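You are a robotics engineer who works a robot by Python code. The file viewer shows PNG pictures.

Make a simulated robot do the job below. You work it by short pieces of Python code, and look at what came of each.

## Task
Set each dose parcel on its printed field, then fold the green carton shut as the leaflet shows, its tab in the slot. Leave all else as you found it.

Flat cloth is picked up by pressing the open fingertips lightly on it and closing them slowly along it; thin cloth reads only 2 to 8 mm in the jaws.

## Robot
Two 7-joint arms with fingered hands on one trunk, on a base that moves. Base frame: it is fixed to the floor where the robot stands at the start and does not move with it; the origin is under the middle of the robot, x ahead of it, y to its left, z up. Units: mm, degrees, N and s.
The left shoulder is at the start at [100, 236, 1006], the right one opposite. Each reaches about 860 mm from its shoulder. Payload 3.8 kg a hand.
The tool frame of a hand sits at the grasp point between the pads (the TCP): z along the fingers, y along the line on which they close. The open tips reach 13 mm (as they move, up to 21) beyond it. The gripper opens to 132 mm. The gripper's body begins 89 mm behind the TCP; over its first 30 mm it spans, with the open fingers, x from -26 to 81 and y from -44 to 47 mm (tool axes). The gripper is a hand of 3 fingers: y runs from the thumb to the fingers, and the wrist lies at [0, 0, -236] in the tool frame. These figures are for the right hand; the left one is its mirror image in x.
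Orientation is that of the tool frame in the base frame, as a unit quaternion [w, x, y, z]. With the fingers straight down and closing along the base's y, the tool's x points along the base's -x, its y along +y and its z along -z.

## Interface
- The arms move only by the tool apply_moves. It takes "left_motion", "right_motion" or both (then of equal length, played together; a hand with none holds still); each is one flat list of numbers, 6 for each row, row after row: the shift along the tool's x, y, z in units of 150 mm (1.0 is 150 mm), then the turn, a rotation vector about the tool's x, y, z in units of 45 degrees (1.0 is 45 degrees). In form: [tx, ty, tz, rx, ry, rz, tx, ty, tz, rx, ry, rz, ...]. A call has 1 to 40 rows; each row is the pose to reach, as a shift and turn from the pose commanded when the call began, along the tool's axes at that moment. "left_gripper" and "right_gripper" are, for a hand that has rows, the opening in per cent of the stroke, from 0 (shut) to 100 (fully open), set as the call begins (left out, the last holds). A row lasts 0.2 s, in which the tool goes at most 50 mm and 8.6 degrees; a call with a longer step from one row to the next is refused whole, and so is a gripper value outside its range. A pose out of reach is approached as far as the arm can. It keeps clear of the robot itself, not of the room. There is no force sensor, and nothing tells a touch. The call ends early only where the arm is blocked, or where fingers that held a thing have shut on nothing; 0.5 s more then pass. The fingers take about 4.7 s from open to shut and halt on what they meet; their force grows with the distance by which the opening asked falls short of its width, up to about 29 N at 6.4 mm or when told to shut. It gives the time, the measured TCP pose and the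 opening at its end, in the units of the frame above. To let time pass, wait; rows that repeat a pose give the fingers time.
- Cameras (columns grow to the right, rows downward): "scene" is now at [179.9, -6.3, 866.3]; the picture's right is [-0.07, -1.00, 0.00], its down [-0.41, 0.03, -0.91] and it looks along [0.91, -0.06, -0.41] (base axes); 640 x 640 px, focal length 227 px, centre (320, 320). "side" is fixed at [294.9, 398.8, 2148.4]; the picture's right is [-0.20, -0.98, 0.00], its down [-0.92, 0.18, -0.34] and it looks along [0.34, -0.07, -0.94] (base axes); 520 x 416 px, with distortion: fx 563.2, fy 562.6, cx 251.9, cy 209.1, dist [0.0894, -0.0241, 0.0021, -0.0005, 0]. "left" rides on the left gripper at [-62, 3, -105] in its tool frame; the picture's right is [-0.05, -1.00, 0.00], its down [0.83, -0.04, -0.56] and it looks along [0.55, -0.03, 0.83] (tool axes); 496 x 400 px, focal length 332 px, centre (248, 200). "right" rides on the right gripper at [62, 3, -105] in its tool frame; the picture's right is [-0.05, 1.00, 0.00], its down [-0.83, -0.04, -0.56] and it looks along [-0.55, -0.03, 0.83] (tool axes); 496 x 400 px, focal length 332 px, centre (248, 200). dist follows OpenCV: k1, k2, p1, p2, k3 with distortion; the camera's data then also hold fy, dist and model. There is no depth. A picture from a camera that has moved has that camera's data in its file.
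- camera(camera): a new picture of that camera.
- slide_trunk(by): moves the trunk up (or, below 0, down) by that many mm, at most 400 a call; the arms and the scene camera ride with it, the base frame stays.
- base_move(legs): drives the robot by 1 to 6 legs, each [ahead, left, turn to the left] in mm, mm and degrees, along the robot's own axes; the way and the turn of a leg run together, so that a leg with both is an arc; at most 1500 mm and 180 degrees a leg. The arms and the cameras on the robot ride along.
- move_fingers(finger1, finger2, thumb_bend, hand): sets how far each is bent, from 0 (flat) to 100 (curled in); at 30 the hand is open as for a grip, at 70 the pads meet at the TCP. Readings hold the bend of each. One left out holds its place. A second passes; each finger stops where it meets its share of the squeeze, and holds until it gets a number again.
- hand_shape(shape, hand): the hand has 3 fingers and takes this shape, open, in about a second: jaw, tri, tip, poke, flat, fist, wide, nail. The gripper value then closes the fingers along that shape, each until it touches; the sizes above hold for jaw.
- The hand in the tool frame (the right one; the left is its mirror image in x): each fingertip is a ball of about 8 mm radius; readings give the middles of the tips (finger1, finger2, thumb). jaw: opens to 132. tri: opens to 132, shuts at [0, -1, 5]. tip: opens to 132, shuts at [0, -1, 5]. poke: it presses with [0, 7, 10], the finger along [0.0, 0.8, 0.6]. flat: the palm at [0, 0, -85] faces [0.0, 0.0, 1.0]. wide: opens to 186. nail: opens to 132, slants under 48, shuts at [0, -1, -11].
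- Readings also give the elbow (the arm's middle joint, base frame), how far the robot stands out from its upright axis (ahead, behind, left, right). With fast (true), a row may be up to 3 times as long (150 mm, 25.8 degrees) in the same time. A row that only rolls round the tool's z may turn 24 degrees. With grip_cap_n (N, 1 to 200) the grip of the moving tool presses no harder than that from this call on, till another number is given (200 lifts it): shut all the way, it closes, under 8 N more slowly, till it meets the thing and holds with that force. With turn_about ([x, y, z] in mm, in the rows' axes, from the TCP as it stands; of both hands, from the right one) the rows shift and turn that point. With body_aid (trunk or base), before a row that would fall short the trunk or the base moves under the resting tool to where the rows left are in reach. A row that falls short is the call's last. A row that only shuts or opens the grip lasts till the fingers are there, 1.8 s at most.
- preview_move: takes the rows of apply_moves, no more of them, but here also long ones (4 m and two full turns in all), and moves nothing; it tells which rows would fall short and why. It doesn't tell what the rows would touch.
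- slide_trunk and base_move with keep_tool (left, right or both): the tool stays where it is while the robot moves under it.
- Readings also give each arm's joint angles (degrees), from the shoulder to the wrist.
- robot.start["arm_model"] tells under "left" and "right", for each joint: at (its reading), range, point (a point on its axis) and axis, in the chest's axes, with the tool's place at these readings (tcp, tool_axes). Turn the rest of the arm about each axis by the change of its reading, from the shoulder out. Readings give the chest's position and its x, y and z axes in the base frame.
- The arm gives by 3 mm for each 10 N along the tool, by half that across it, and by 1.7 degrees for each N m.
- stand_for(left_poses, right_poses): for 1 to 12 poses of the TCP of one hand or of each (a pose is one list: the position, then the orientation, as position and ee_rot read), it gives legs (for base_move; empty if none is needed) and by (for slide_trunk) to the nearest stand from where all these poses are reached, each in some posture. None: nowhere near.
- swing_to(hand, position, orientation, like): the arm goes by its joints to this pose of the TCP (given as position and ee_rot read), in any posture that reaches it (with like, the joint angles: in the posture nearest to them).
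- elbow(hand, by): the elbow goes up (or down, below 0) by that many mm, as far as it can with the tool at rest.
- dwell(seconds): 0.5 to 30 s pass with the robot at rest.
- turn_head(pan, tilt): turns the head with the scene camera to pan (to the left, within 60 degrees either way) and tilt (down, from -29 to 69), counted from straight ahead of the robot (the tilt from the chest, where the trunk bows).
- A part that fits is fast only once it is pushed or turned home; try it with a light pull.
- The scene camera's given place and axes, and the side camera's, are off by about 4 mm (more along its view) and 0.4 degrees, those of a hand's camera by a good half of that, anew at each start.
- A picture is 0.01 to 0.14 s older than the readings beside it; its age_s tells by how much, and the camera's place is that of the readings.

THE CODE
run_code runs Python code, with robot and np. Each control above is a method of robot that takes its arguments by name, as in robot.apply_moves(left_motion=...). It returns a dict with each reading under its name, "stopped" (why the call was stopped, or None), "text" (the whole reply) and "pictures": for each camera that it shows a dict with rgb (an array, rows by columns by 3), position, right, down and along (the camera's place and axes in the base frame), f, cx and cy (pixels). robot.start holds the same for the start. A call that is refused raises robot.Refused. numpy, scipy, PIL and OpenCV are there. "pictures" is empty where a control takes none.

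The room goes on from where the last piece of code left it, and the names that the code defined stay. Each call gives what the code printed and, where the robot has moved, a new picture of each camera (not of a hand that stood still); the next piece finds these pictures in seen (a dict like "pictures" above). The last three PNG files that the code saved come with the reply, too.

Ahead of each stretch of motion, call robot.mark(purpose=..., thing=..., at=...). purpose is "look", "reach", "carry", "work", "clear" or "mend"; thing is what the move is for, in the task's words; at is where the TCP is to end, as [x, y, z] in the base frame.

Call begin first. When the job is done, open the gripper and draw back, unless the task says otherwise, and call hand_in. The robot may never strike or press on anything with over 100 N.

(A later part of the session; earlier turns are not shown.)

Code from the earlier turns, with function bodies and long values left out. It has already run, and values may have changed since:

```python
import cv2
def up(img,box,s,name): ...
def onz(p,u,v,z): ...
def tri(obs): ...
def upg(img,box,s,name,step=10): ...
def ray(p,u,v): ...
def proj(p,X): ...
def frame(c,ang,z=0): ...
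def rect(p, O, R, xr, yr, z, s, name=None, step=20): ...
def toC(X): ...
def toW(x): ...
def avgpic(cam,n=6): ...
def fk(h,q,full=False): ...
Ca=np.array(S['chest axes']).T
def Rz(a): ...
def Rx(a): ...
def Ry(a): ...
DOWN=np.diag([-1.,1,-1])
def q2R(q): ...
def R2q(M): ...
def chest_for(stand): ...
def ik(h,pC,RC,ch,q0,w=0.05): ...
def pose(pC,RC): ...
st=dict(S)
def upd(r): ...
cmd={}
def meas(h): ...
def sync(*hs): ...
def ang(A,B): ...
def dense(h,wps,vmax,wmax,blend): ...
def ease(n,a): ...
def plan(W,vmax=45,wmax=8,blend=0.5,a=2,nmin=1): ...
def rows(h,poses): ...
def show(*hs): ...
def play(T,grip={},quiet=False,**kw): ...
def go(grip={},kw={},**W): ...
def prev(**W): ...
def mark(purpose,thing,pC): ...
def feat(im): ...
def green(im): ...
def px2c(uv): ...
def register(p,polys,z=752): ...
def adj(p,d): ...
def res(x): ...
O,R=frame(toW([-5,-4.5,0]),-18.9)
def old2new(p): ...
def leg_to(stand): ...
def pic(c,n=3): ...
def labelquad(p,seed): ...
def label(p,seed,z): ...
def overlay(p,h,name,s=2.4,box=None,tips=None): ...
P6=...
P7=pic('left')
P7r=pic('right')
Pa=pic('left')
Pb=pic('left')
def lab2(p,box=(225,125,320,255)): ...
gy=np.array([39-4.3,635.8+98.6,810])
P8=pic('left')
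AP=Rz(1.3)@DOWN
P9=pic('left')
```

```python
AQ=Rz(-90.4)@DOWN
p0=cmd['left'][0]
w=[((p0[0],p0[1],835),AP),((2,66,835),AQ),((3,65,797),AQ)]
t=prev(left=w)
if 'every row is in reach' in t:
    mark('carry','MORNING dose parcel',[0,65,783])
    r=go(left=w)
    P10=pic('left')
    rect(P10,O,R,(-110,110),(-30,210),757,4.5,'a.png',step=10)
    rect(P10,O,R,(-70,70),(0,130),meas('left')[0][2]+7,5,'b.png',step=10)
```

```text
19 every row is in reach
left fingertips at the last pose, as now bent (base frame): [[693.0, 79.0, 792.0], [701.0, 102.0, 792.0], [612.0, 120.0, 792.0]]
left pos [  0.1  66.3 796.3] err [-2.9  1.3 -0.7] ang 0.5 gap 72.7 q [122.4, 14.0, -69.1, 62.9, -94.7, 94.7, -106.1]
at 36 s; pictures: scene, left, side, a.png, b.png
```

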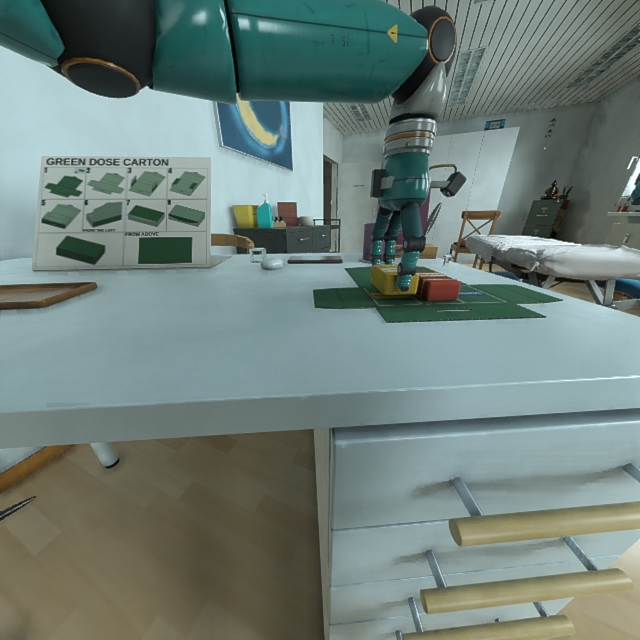

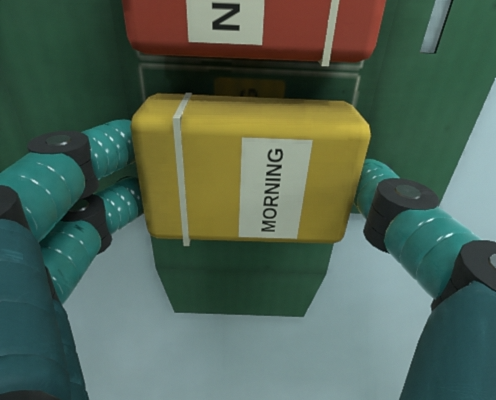

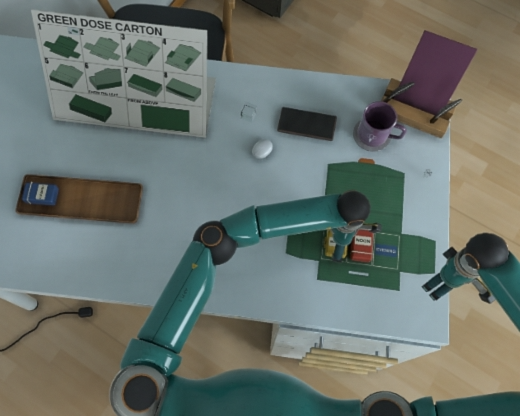

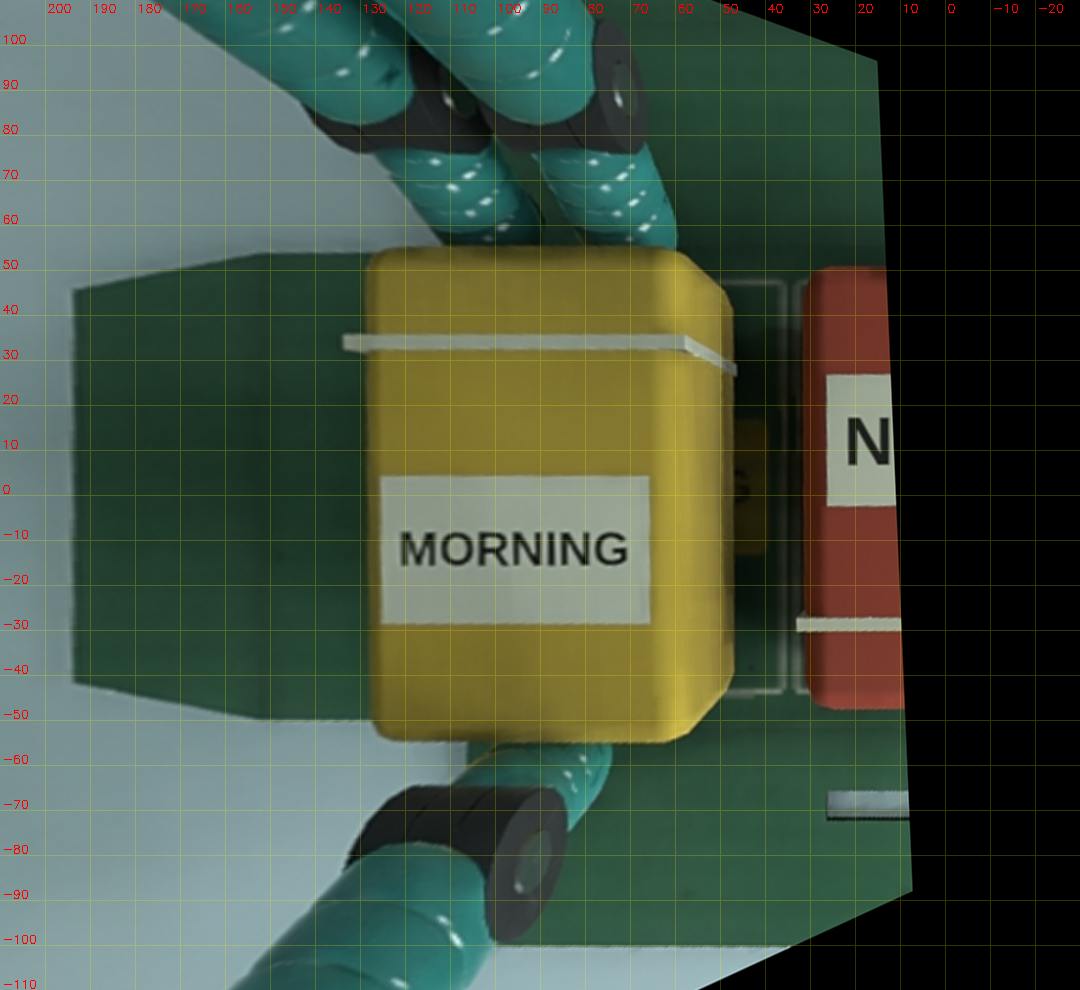

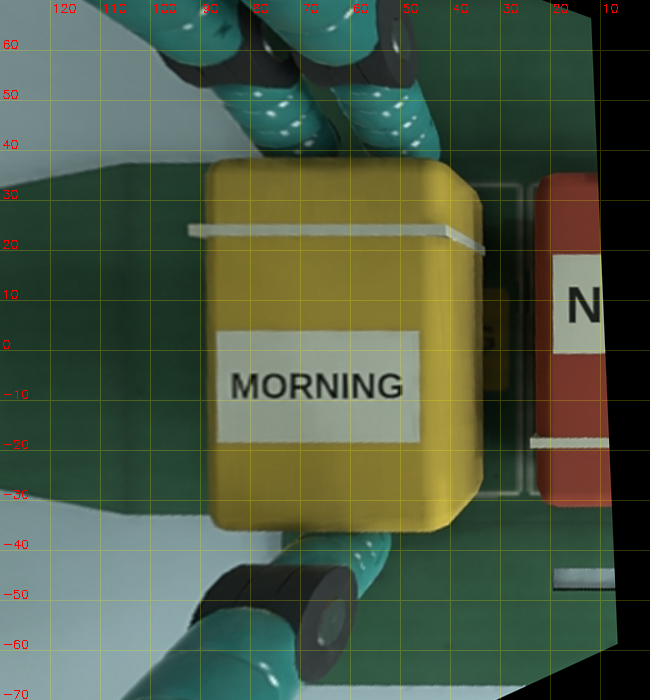

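```python
r=go(left=[((4,65,782.8),AQ)],vmax=8)
mark('clear','MORNING dose parcel',[2,65,835])
r=play({'left':[cmd['left']]},grip={'left':66})
P11=pic('left')
AP=Rz(2.3)@DOWN;gb=np.array([31.6,833.3,810])
w=[((4,65,840),AQ),((gb[0],gb[1],840),AP),(gb,AP)]
t=prev(left=w)
if 'every row is in reach' in t:
    mark('reach','EVENING dose parcel',[gb[0],gb[1],784])
    r=go(left=w)
    P12=pic('left');rect(P12,O,R,(-30,100),(730,940),792,5,'a.png',step=10)
```

```text
left pos [  1.   66.5 784.4] err [-3.   1.5  1.6] ang 0.5 gap 72.8 q [121.3, 13.7, -69.8, 62.9, -95.4, 93.5, -106.1]
left pos [  1.3  65.3 782.7] err [-2.7  0.3 -0.1] ang 0.5 gap 83.8 q [121.3, 13.7, -69.9, 62.9, -95.5, 93.5, -106.1]
22 every row is in reach
left fingertips at the last pose, as now bent (base frame): [[959.0, 867.0, 805.0], [936.0, 874.0, 805.0], [917.0, 771.0, 806.0]]
left pos [ 31.6 834.9 807.1] err [ 0.   1.6 -2.9] ang 0.2 gap 83.9 q [95.6, 85.1, -58.2, 42.6, -88.4, 93.2, -106.4]
at 42 s; pictures: scene, left, side, a.png
```

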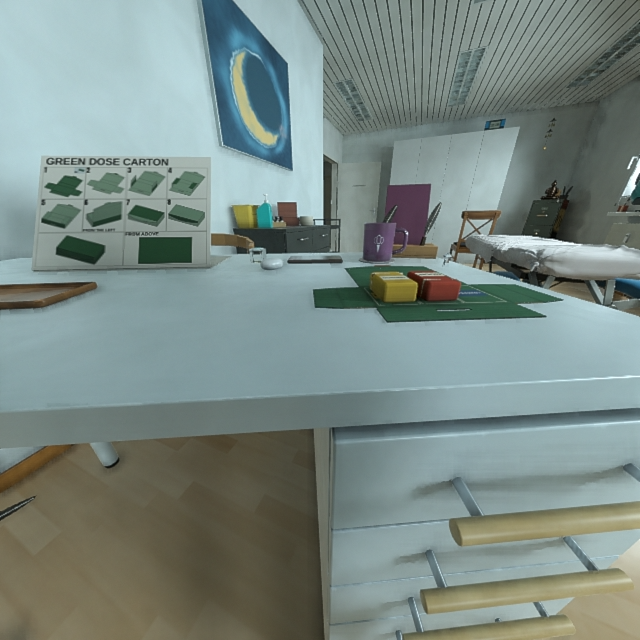

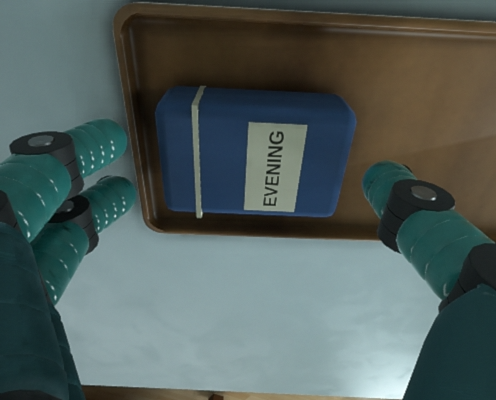

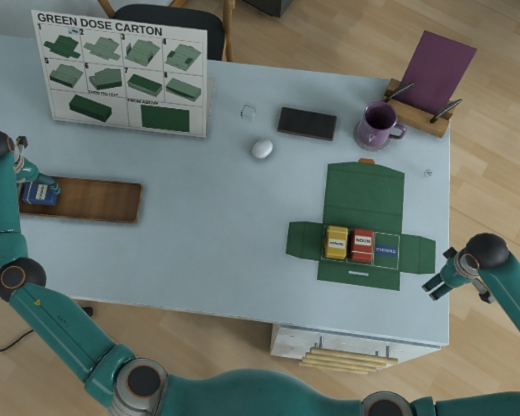

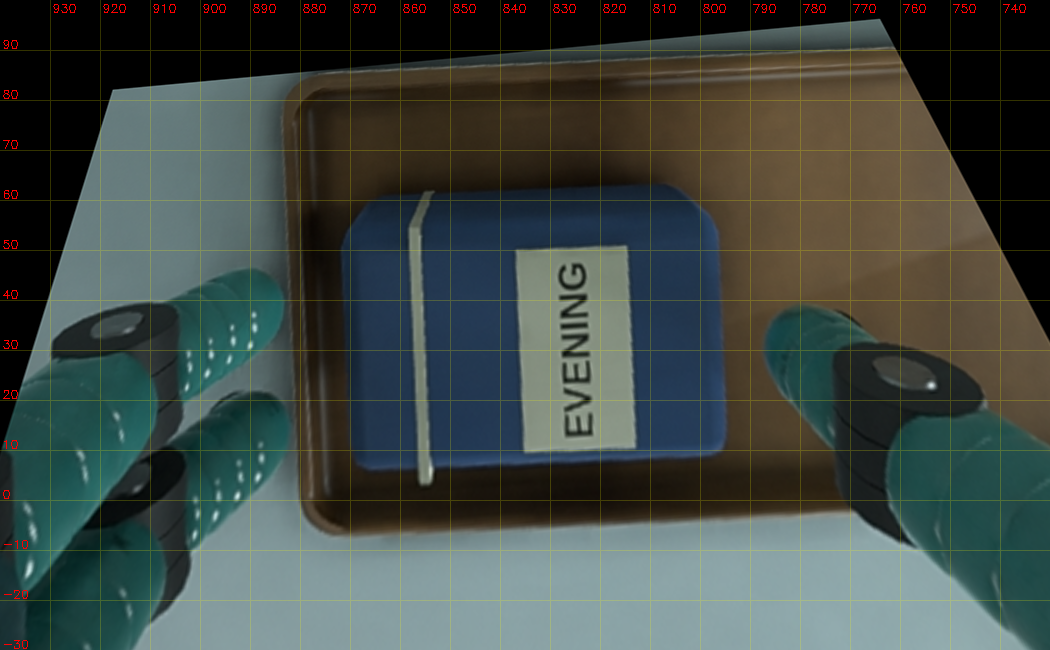

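```python
r=go(left=[((31.3,831.5,785),AP)],vmax=12)
r=play({'left':[cmd['left']]},grip={'left':45})
P13=pic('left');print(label(P13,[30,824,792],792))
if 70<st['left_finger_gap']<77:
    mark('carry','EVENING dose parcel',[0,-65,783])
    AQ=Rz(-90.0)@DOWN
    r=go(left=[((31.3,831.5,845),AP),((3,30,845),AQ)])
    b0=toC(list(st['robot x, y, heading'][:2])+[0]);print(b0)
    r=upd(robot.base_move(legs=[[0,-95,0]]))
    print(toC(list(st['robot x, y, heading'][:2])+[0]),st['robot x, y, heading'])
    sync();show()
    P14=pic('left');rect(P14,O,R,(-110,110),(-130,110),757,4.5,'a.png',step=10)
    rect(P14,O,R,(-70,70),(-130,0),meas('left')[0][2]+7.5,5,'b.png',step=10)
```

```text
left pos [ 30.8 831.8 785. ] err [-0.5  0.3  0. ] ang 0.3 gap 83.9 q [91.8, 85.5, -57.9, 45.6, -86.7, 90.1, -104.8]
left pos [ 31.  831.7 785. ] err [-0.3  0.2  0. ] ang 0.3 gap 73.7 q [91.9, 85.4, -57.9, 45.5, -86.7, 90.1, -104.8]
((28.867050170898438, 825.083740234375), (40.979305267333984, 22.706743240356445), 2.5628600120544434)
left pos [  0.1  33.5 842.6] err [-2.9  3.5 -2.4] ang 0.3 gap 73.5 q [129.7, 7.3, -67.4, 50.2, -91.9, 97.8, -109.8]
[-517.1  206.2    0. ]
[-518.5  107.8    0. ] [178.3, 312.5, -18.5]
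left pos [  2.2 -66.8 843.6] err [0. 0. 0.] ang 0.0 gap 73.5 q [129.7, 7.3, -67.4, 50.0, -91.9, 97.8, -109.8]
right pos [ -93.6 -263.3  899.1] err [0. 0. 0.] ang 0.0 gap 46.8 q [100.5, 108.0, -52.5, 117.7, 110.1, -95.6, -95.1]
at 51 s; pictures: scene, right, left, side, a.png, b.png
```

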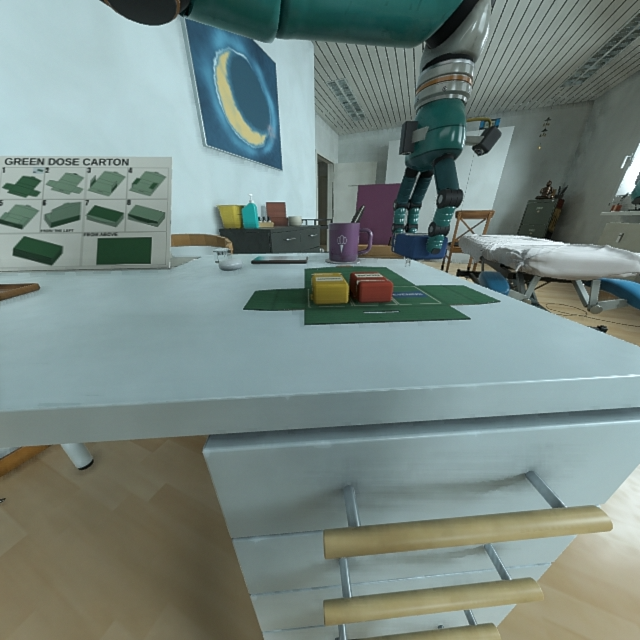

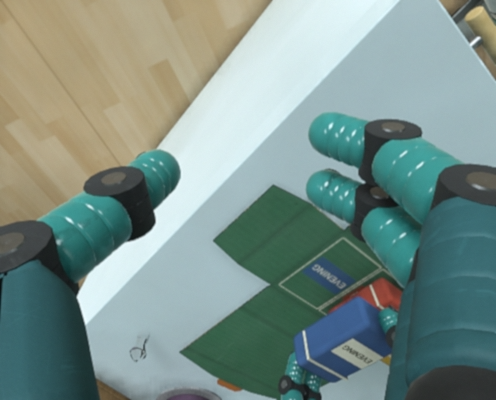

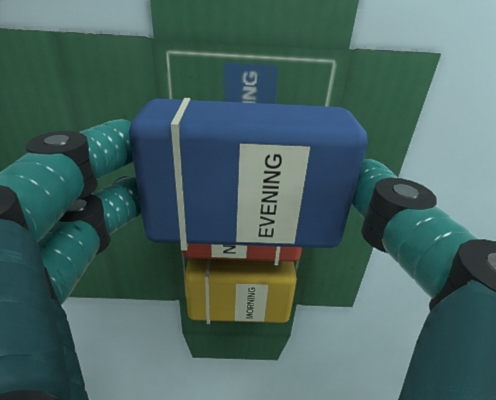

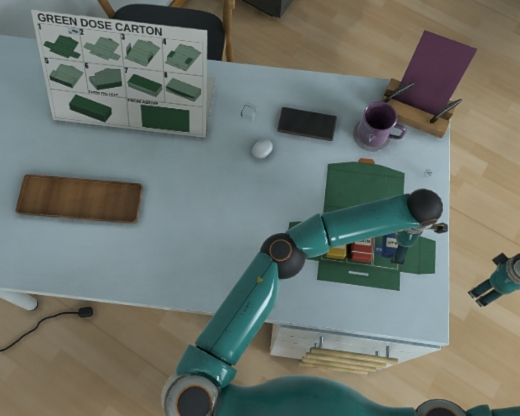

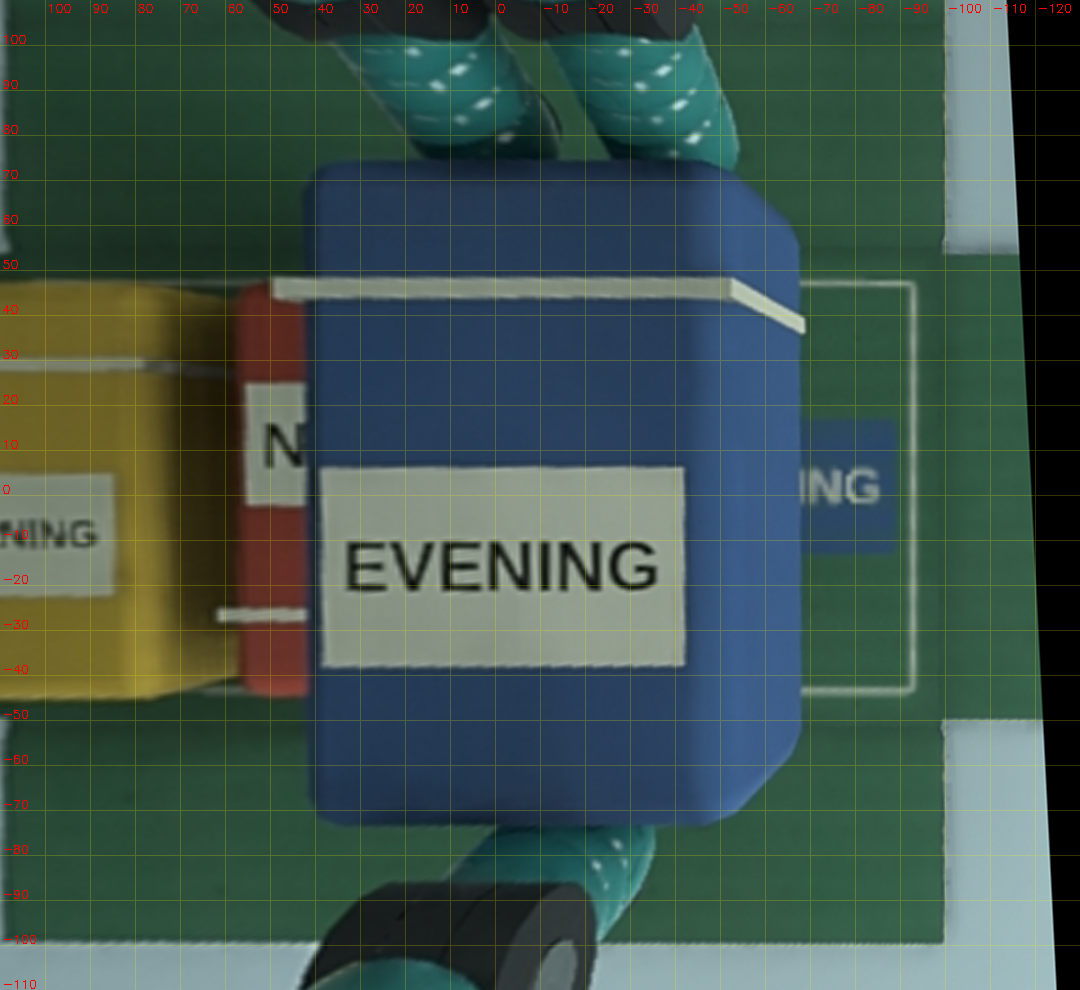

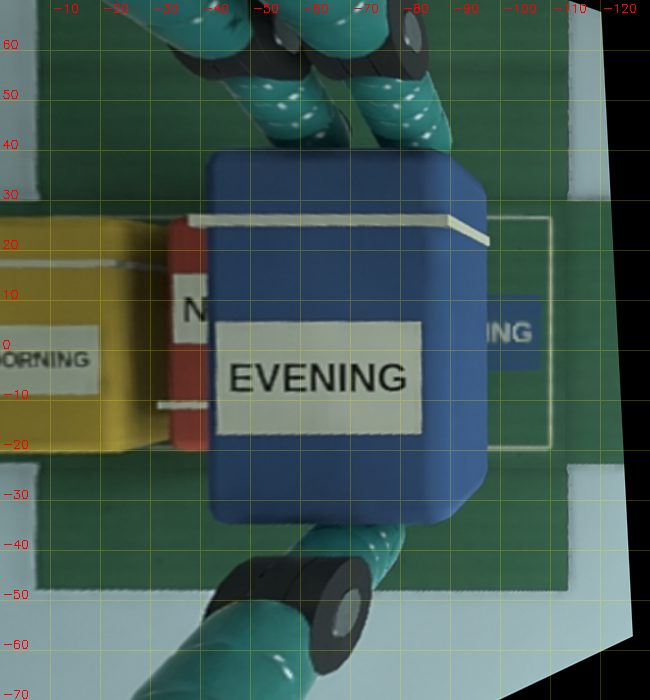

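```python
AQ=cmd['left'][1]
r=go(left=[((1.7,-65.3,782.8),AQ)],vmax=22,a=3)
mark('clear','EVENING dose parcel',[2,-65,835])
r=play({'left':[cmd['left']]},grip={'left':66})
P15=pic('left')
r=go(left=[((1.7,-65.3,838),AQ)])
P16=pic('left')
mark('reach','tab of the green carton',[245,0,765])
r=upd(robot.hand_shape(shape='nail',hand='right'));print(r['text'])
```

```text
left pos [  1.5 -64.5 783.1] err [-0.2  0.8  0.3] ang 0.1 gap 73.5 q [124.2, 6.7, -70.5, 51.9, -94.5, 92.8, -109.1]
left pos [  1.6 -64.2 783.3] err [-0.1  1.1  0.5] ang 0.2 gap 85.1 q [124.2, 6.8, -70.5, 52.1, -94.5, 92.8, -109.0]
left pos [  2.2 -65.7 837.5] err [ 0.5 -0.4 -0.5] ang 0.2 gap 85.4 q [129.3, 7.2, -68.0, 50.0, -91.8, 97.1, -109.9]
time_s: 55.1
left_position: [614.9, -20.3, 837.3]
left_ee_rot: [0.001, 0.814, 0.581, 0.0]
left_finger_gap: 85.4
left_shape: jaw
left_bend: [44.0, 44.0, 45.0]
left_fingertips: [[-12.5, 51.0, 4.5], [12.6, 52.2, 4.4], [0.8, -53.4, 3.4]]
left_joint angles: [129.4, 7.2, -68.0, 49.8, -91.8, 97.1, -110.0]
left_elbow: [581.7, 278.6, 1038.3]
right_position: [460.7, -176.8, 899.0]
right_ee_rot: [0.002, -0.223, 0.975, 0.0]
right_finger_gap: 124.5
right_shape: nail
right_bend: [31.0, 31.0, 33.0]
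right_fingertips: [[12.2, 72.1, 5.7], [-11.8, 71.8, 5.4], [0.4, -73.7, 3.4]]
right_joint angles: [100.5, 108.0, -52.5, 117.7, 110.1, -95.6, -95.1]
right_elbow: [170.3, -255.2, 1097.2]
trunk travel left (down, up): [-307.0, 175.0]
robot x, y, heading: [178.4, 312.8, -18.5]
stands out: [592.0, 288.0, 314.0, 612.0]
chest position: [230.2, 295.0, 1007.7]
chest axes: [[0.8034, -0.2687, -0.5314], [0.3172, 0.9484, 0.0], [0.504, -0.1686, 0.8471]]
head pan, tilt: [-3.9, 24.4]
at 55 s; pictures: scene, right, left, side
```

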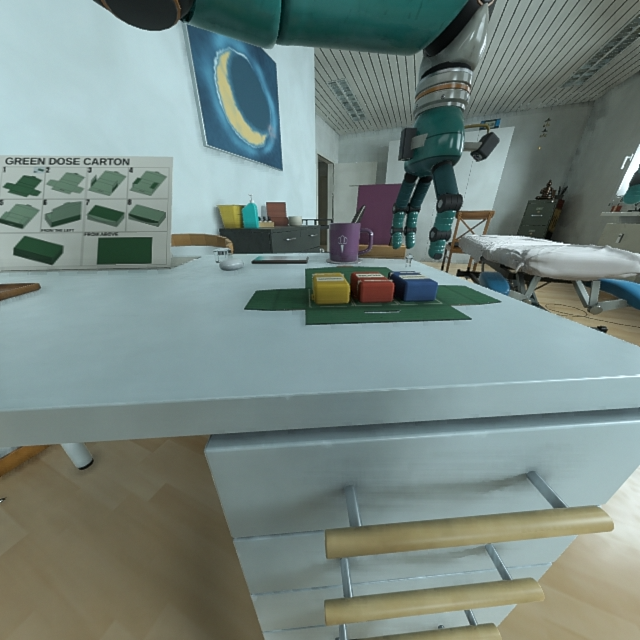

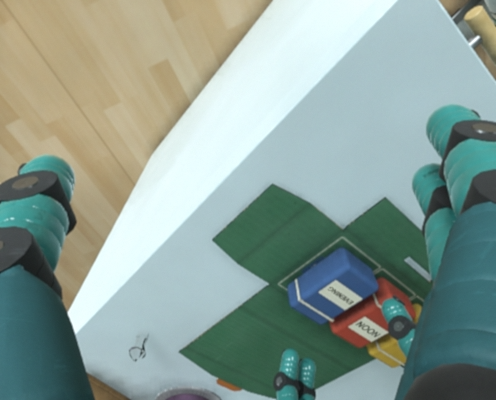

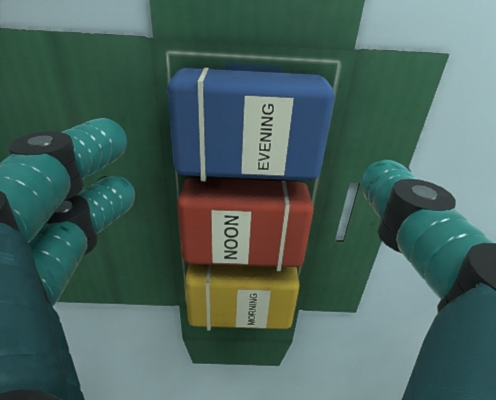

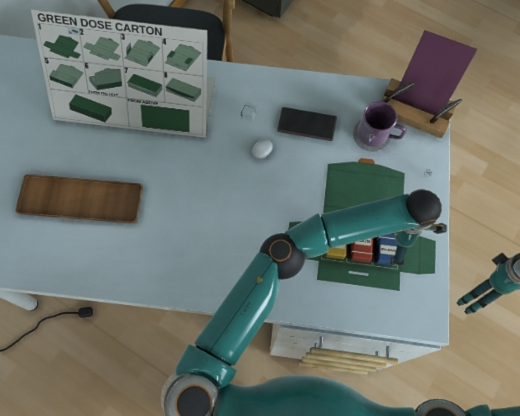

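```python
def gam(im,g=0.6): return (255*(im/255.)**g).astype(np.uint8)
upg(gam(P10['rgb']),(396,0,496,180),6,'a.png')
upg(gam(P15['rgb']),(0,0,496,400),2.4,'b.png',step=50)
upg(gam(P7['rgb']),(60,290,420,400),3.4,'c.png',step=20)
```

```text
at 55 s; pictures: a.png, b.png, c.png
```

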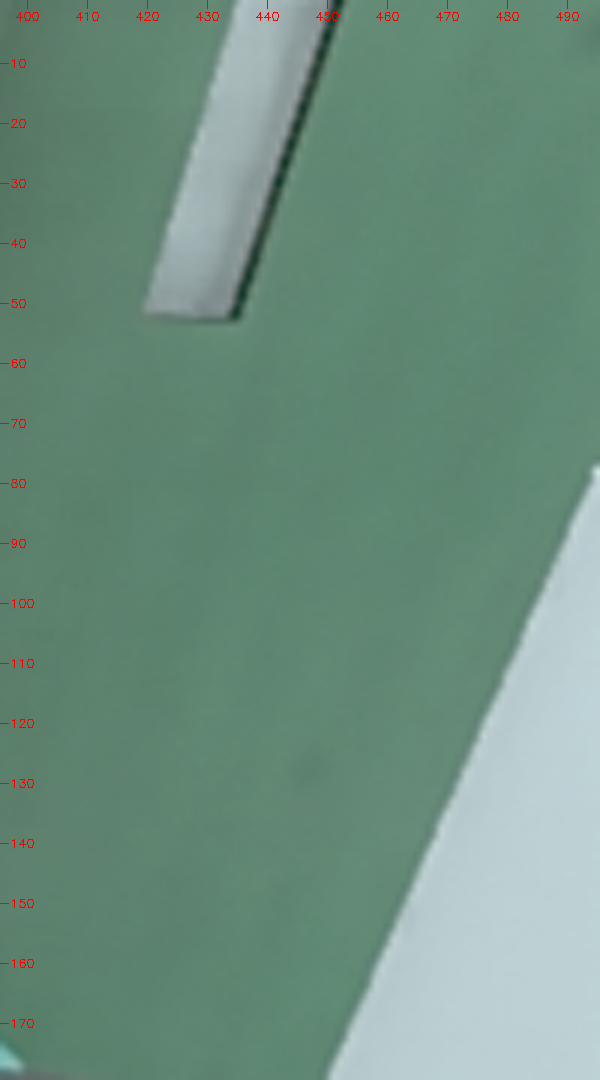

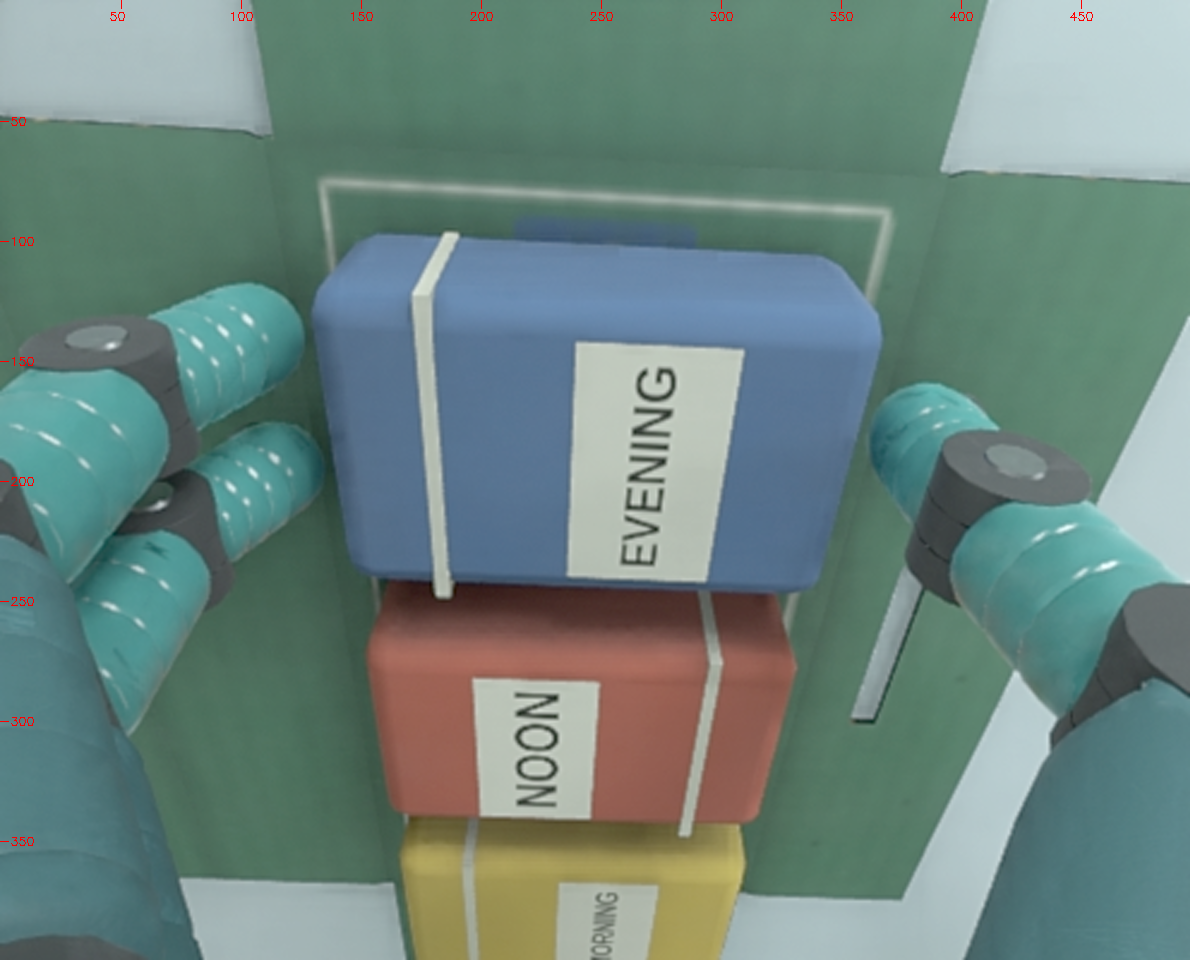

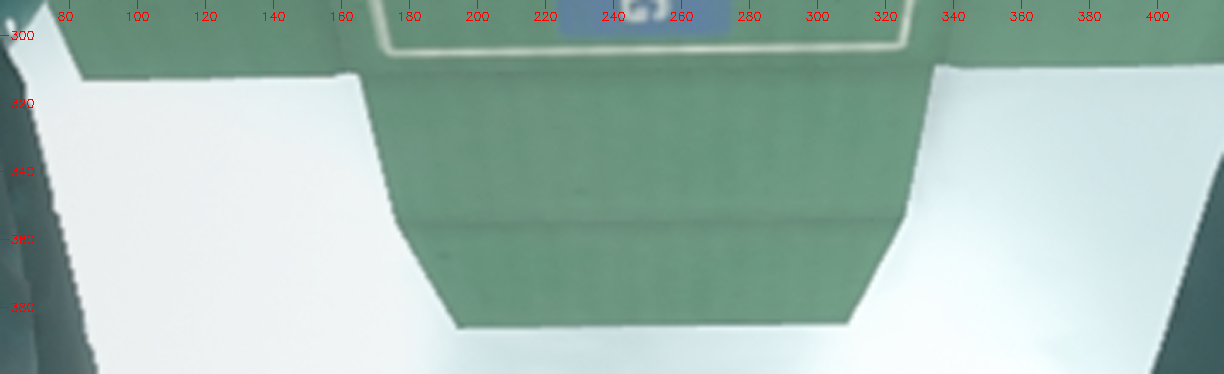

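```python
def prev1(h,p,A):
    return robot.preview_move(**{h+'_motion':rows(h,[(np.array(p,float),A)])})['text'].split('\n')
for xx in(170,185,200,220,245):
    print(xx,prev1('right',(xx,-60,765),Rz(-60)@DOWN)[:-1])
print(robot.stand_for(right_poses=[pose((245,0,757),Rz(-90)@DOWN)])['text'])
print(toC(st['chest position']))
```

```text
170 ['every row is in reach']
185 ['every row is in reach']
200 ['right hand would fall short: row 1 (row 1: the arm would meet the other arm; short by 7.0 mm and 2.0 degrees; the last pose is in reach with the trunk moved by -100.0 mm; with body_aid the robot looks for a place from which the rows are in reach)']
220 ['right hand would fall short: row 1 (row 1: the arm would meet the other arm; short by 39.0 mm and 10.0 degrees; the last pose is in reach with the trunk moved by -150.0 mm; with body_aid the robot looks for a place from which the rows are in reach)']
245 ['right hand would fall short: row 1 (row 1: the arm would meet the other arm; short by 59.0 mm and 15.0 degrees; no clear posture reaches the last pose from here; it does with the base 100.0 mm ahead and 0.0 to the left; it does with the tool turned by [6.0, -29.0, 0.0] degrees about the base axes; with body_aid the robot looks for a place from which the rows are in reach)']
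legs: [[300.0, 375.0, 0.0]]
by: 100.0
[-463.8  108.1 1007.7]
at 55 s; pictures: scene, side
```

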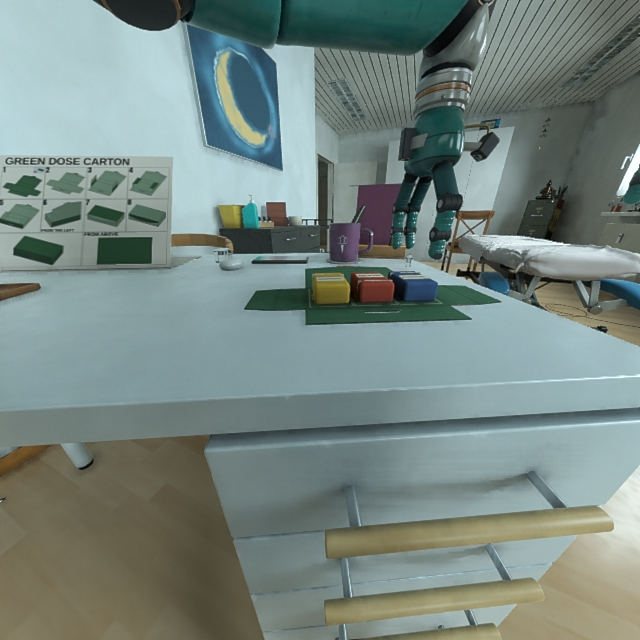

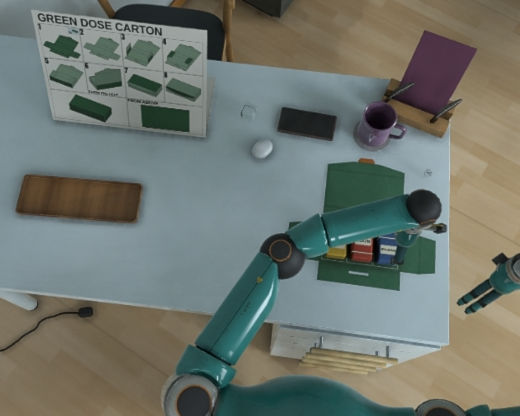

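```python
AR=Rz(90)@DOWN
wl=[((-20,60,850),Rz(-50)@DOWN),((-100,240,835),Rz(0)@DOWN)]
wr=[((40,-200,880),Rz(65)@DOWN),((138,0,830),AR),((138,0,785),AR)]
t=prev(left=wl,right=wr)
if 'every row is in reach' in t:
    mark('reach','green carton',[138,0,770])
    r=go(left=wl,right=wr)
    Q1=pic('right');overlay(Q1,'right','a.png')
    rect(Q1,O,R,(-30,300),(-60,150),757,3.2,'b.png',step=10)
```

```text
14 every row is in reach
left fingertips at the last pose, as now bent (base frame): [[645.0, 348.0, 829.0], [623.0, 356.0, 829.0], [600.0, 253.0, 831.0]]
right fingertips at the last pose, as now bent (base frame): [[691.0, 11.0, 781.0], [699.0, 34.0, 781.0], [836.0, -26.0, 782.0]]
left pos [-101.1  241.7  834.9] err [-1.1  1.7 -0.1] ang 0.3 gap 85.4 q [112.0, 66.8, -62.3, 125.3, -81.2, 95.7, -5.6]
right pos [138.    3.4 786.5] err [-0.   3.4  1.5] ang 0.2 gap 131.9 q [113.5, 40.3, -64.6, 59.7, 82.9, -95.5, -136.0]
at 58 s; pictures: scene, right, left, side, a.png, b.png
```

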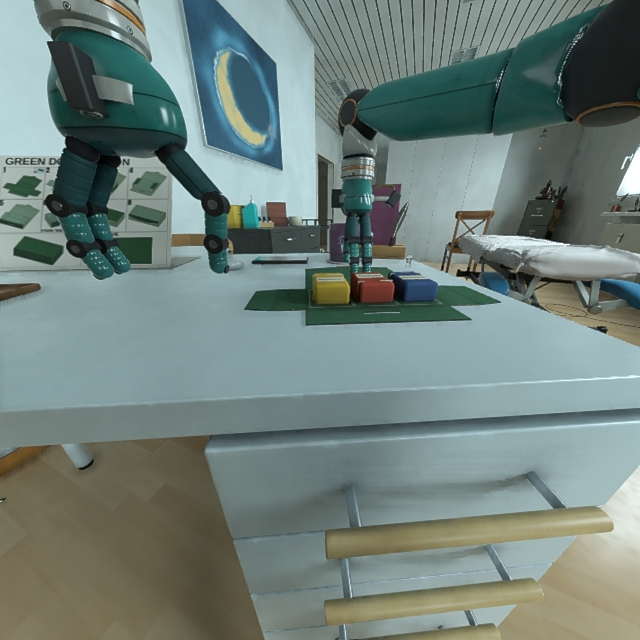

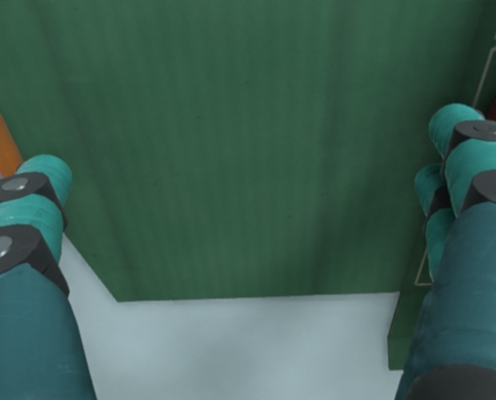

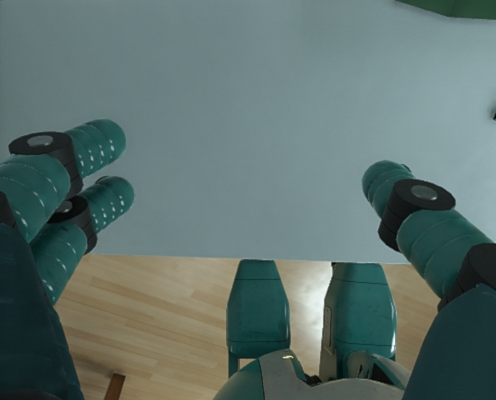

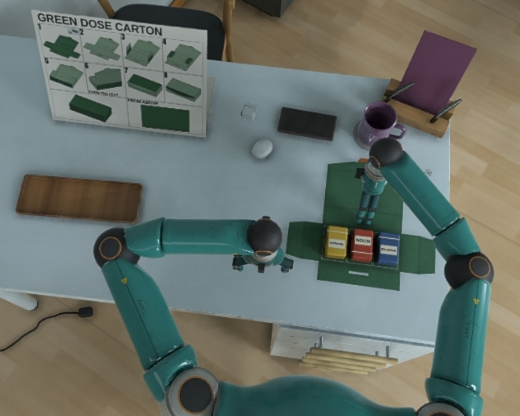

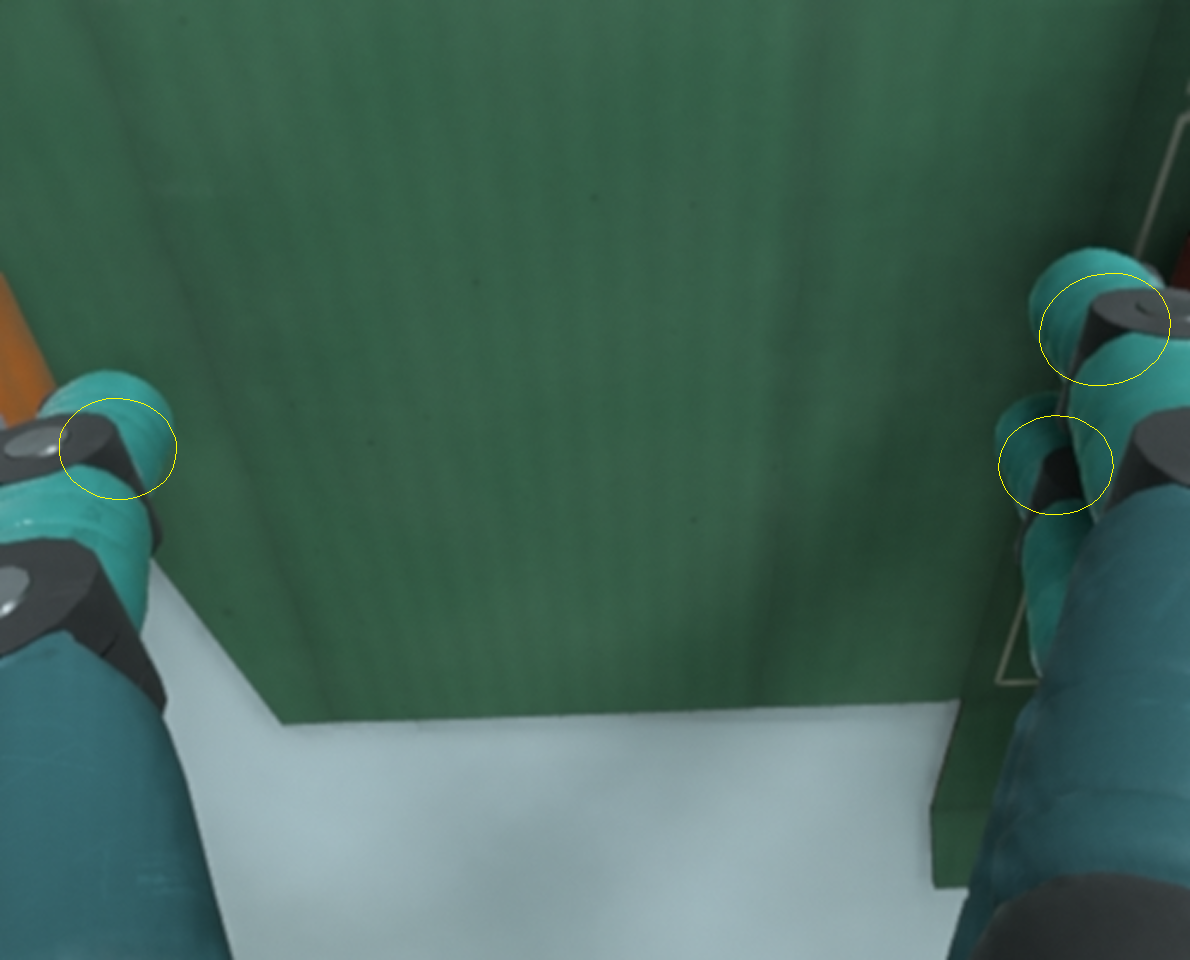

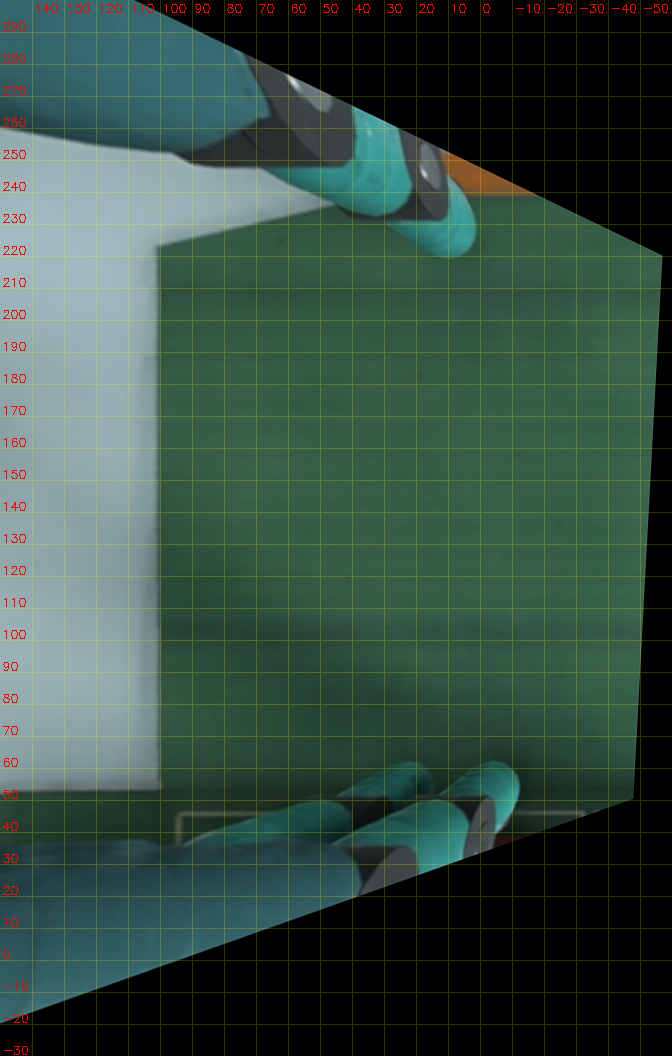

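```python
CAMT={'left':np.array([-62.2,3.3,-104.7]),'right':np.array([62.2,3.3,-104.7])}
def fkC(h):
    T,A=fk(h,st[h+'_joint angles']);ca=Rz(st['robot x, y, heading'][2])@Ca
    return toC(ca@T+CH0),R.T@ca@A
CH0=np.array(st['chest position'])
def patchshift(a,b,box):
    x0,y0,x1,y1=box;ga=cv2.cvtColor(a['rgb'],cv2.COLOR_RGB2GRAY).astype(np.float32);gb=cv2.cvtColor(b['rgb'],cv2.COLOR_RGB2GRAY).astype(np.float32)
    W=np.array([[1,0,x0],[0,1,y0]],np.float32)
    try: cc,W=cv2.findTransformECC(ga[y0:y1,x0:x1],gb,W,cv2.MOTION_TRANSLATION,(3,60,1e-5),None,3)
    except Exception: return None
    return np.array([W[0,2]-x0,W[1,2]-y0])
def probe(h,p=None):
    p=p or avgpic(h,2);c=toC(p['position'])-cmd[h][1]@CAMT[h]
    print('  cmd',cmd[h][0],'read',meas(h)[0]-cmd[h][0],'fk',fkC(h)[0]-cmd[h][0],'cam',c-cmd[h][0],'tips',st[h+'_fingertips'],st[h+'_bend']);return p
p0=probe('right')
for z in(771,768.5):
    r=play(plan({'right':[((138,-1,z),AR)]},vmax=8),quiet=True)
    p1=probe('right');print('  shift',patchshift(p0,p1,(5,160,60,240)),patchshift(p0,p1,(440,112,492,190)))
```

```text
cmd [138.   0. 785.] read [-0.   3.4  1.5] fk [0.3 2.7 2. ] cam [0.3 2.1 1.9] tips [[11.9, 74.2, 4.8], [-11.5, 73.5, 4.9], [0.4, -75.4, 4.0]] [30.0, 29.0, 30.0]
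  cmd [138.  -1. 771.] read [-0.3  3.   1.8] fk [0.2 2.5 1.2] cam [1.2 2.4 1.4] tips [[11.9, 74.2, 4.8], [-11.5, 73.5, 4.9], [0.4, -75.4, 4.0]] [29.0, 29.0, 30.0]
  shift [0.2 0.1] [0.1 0.1]
  cmd [138.   -1.  768.5] read [1.  1.6 3.4] fk [-0.2  2.2  1.7] cam [0.2 1.9 1.2] tips [[12.0, 75.3, 4.9], [-11.8, 75.2, 5.1], [0.3, -76.2, 4.3]] [30.0, 30.0, 30.0]
  shift [-0.3  0.3] [2.1 0.8]
at 60 s; pictures: scene, right, side
```

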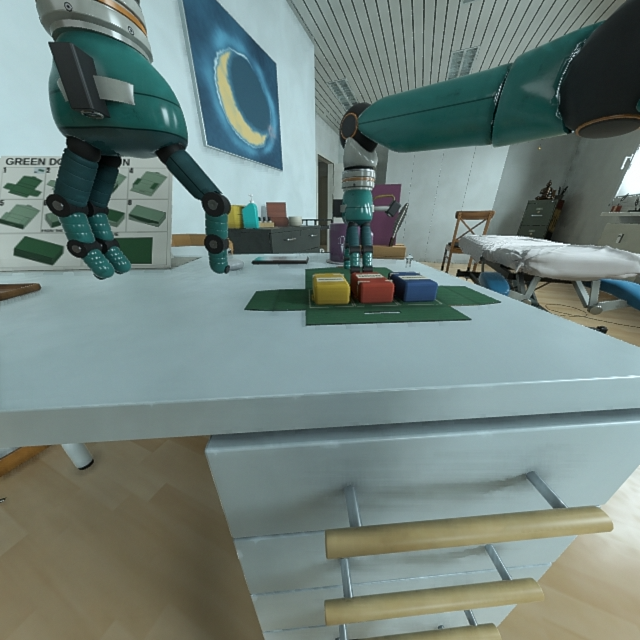

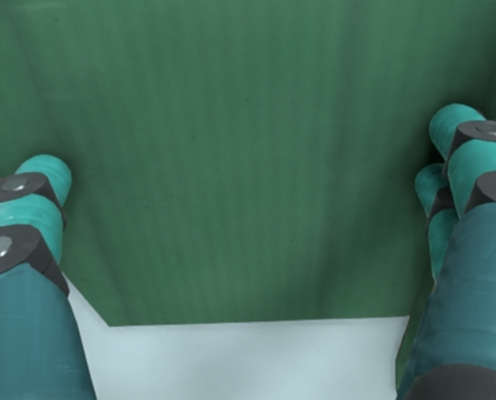

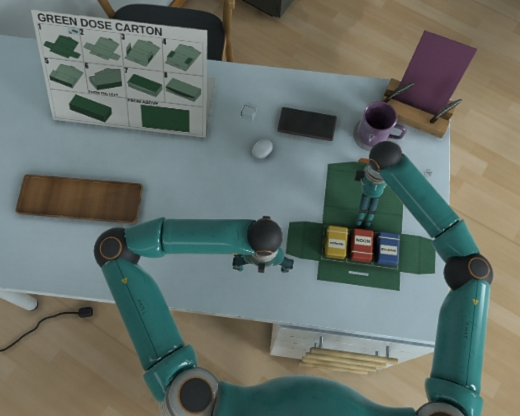

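```python
mark('work','green carton',[38,0,769])
r=play(plan({'right':[((138,-1,767),AR),((128,-1,767),AR)]},vmax=4,blend=0.1),quiet=True)
p2=probe('right');sh=patchshift(p1,p2,(85,290,150,345));print('card shift',sh)
if sh is not None and abs(sh[0])<6:
    r=play(plan({'right':[((38,-1,767),AR)]},vmax=12,a=3),quiet=True)
    p3=probe('right');print(patchshift(p2,p3,(85,290,150,345)))
rect(pic('side'),O,R,(-240,300),(-240,240),757,2.2,'a.png')
```

```text
cmd [128.  -1. 767.] read [-0.1  1.4  4.7] fk [0.6 1.2 4.2] cam [1.6 1.1 4.7] tips [[12.3, 72.7, 5.2], [-11.8, 73.5, 5.1], [0.3, -76.2, 4.3]] [31.0, 31.0, 30.0]
card shift [-5.4  0.6]
  cmd [ 38.  -1. 767.] read [0.7 1.4 4. ] fk [1.4 2.2 3.5] cam [1.2 1.4 4.1] tips [[11.7, 73.0, 6.6], [-11.8, 72.7, 6.1], [-0.3, -75.6, 4.0]] [30.0, 30.0, 30.0]
[0.1 0.3]
at 63 s; pictures: scene, right, side, a.png
```

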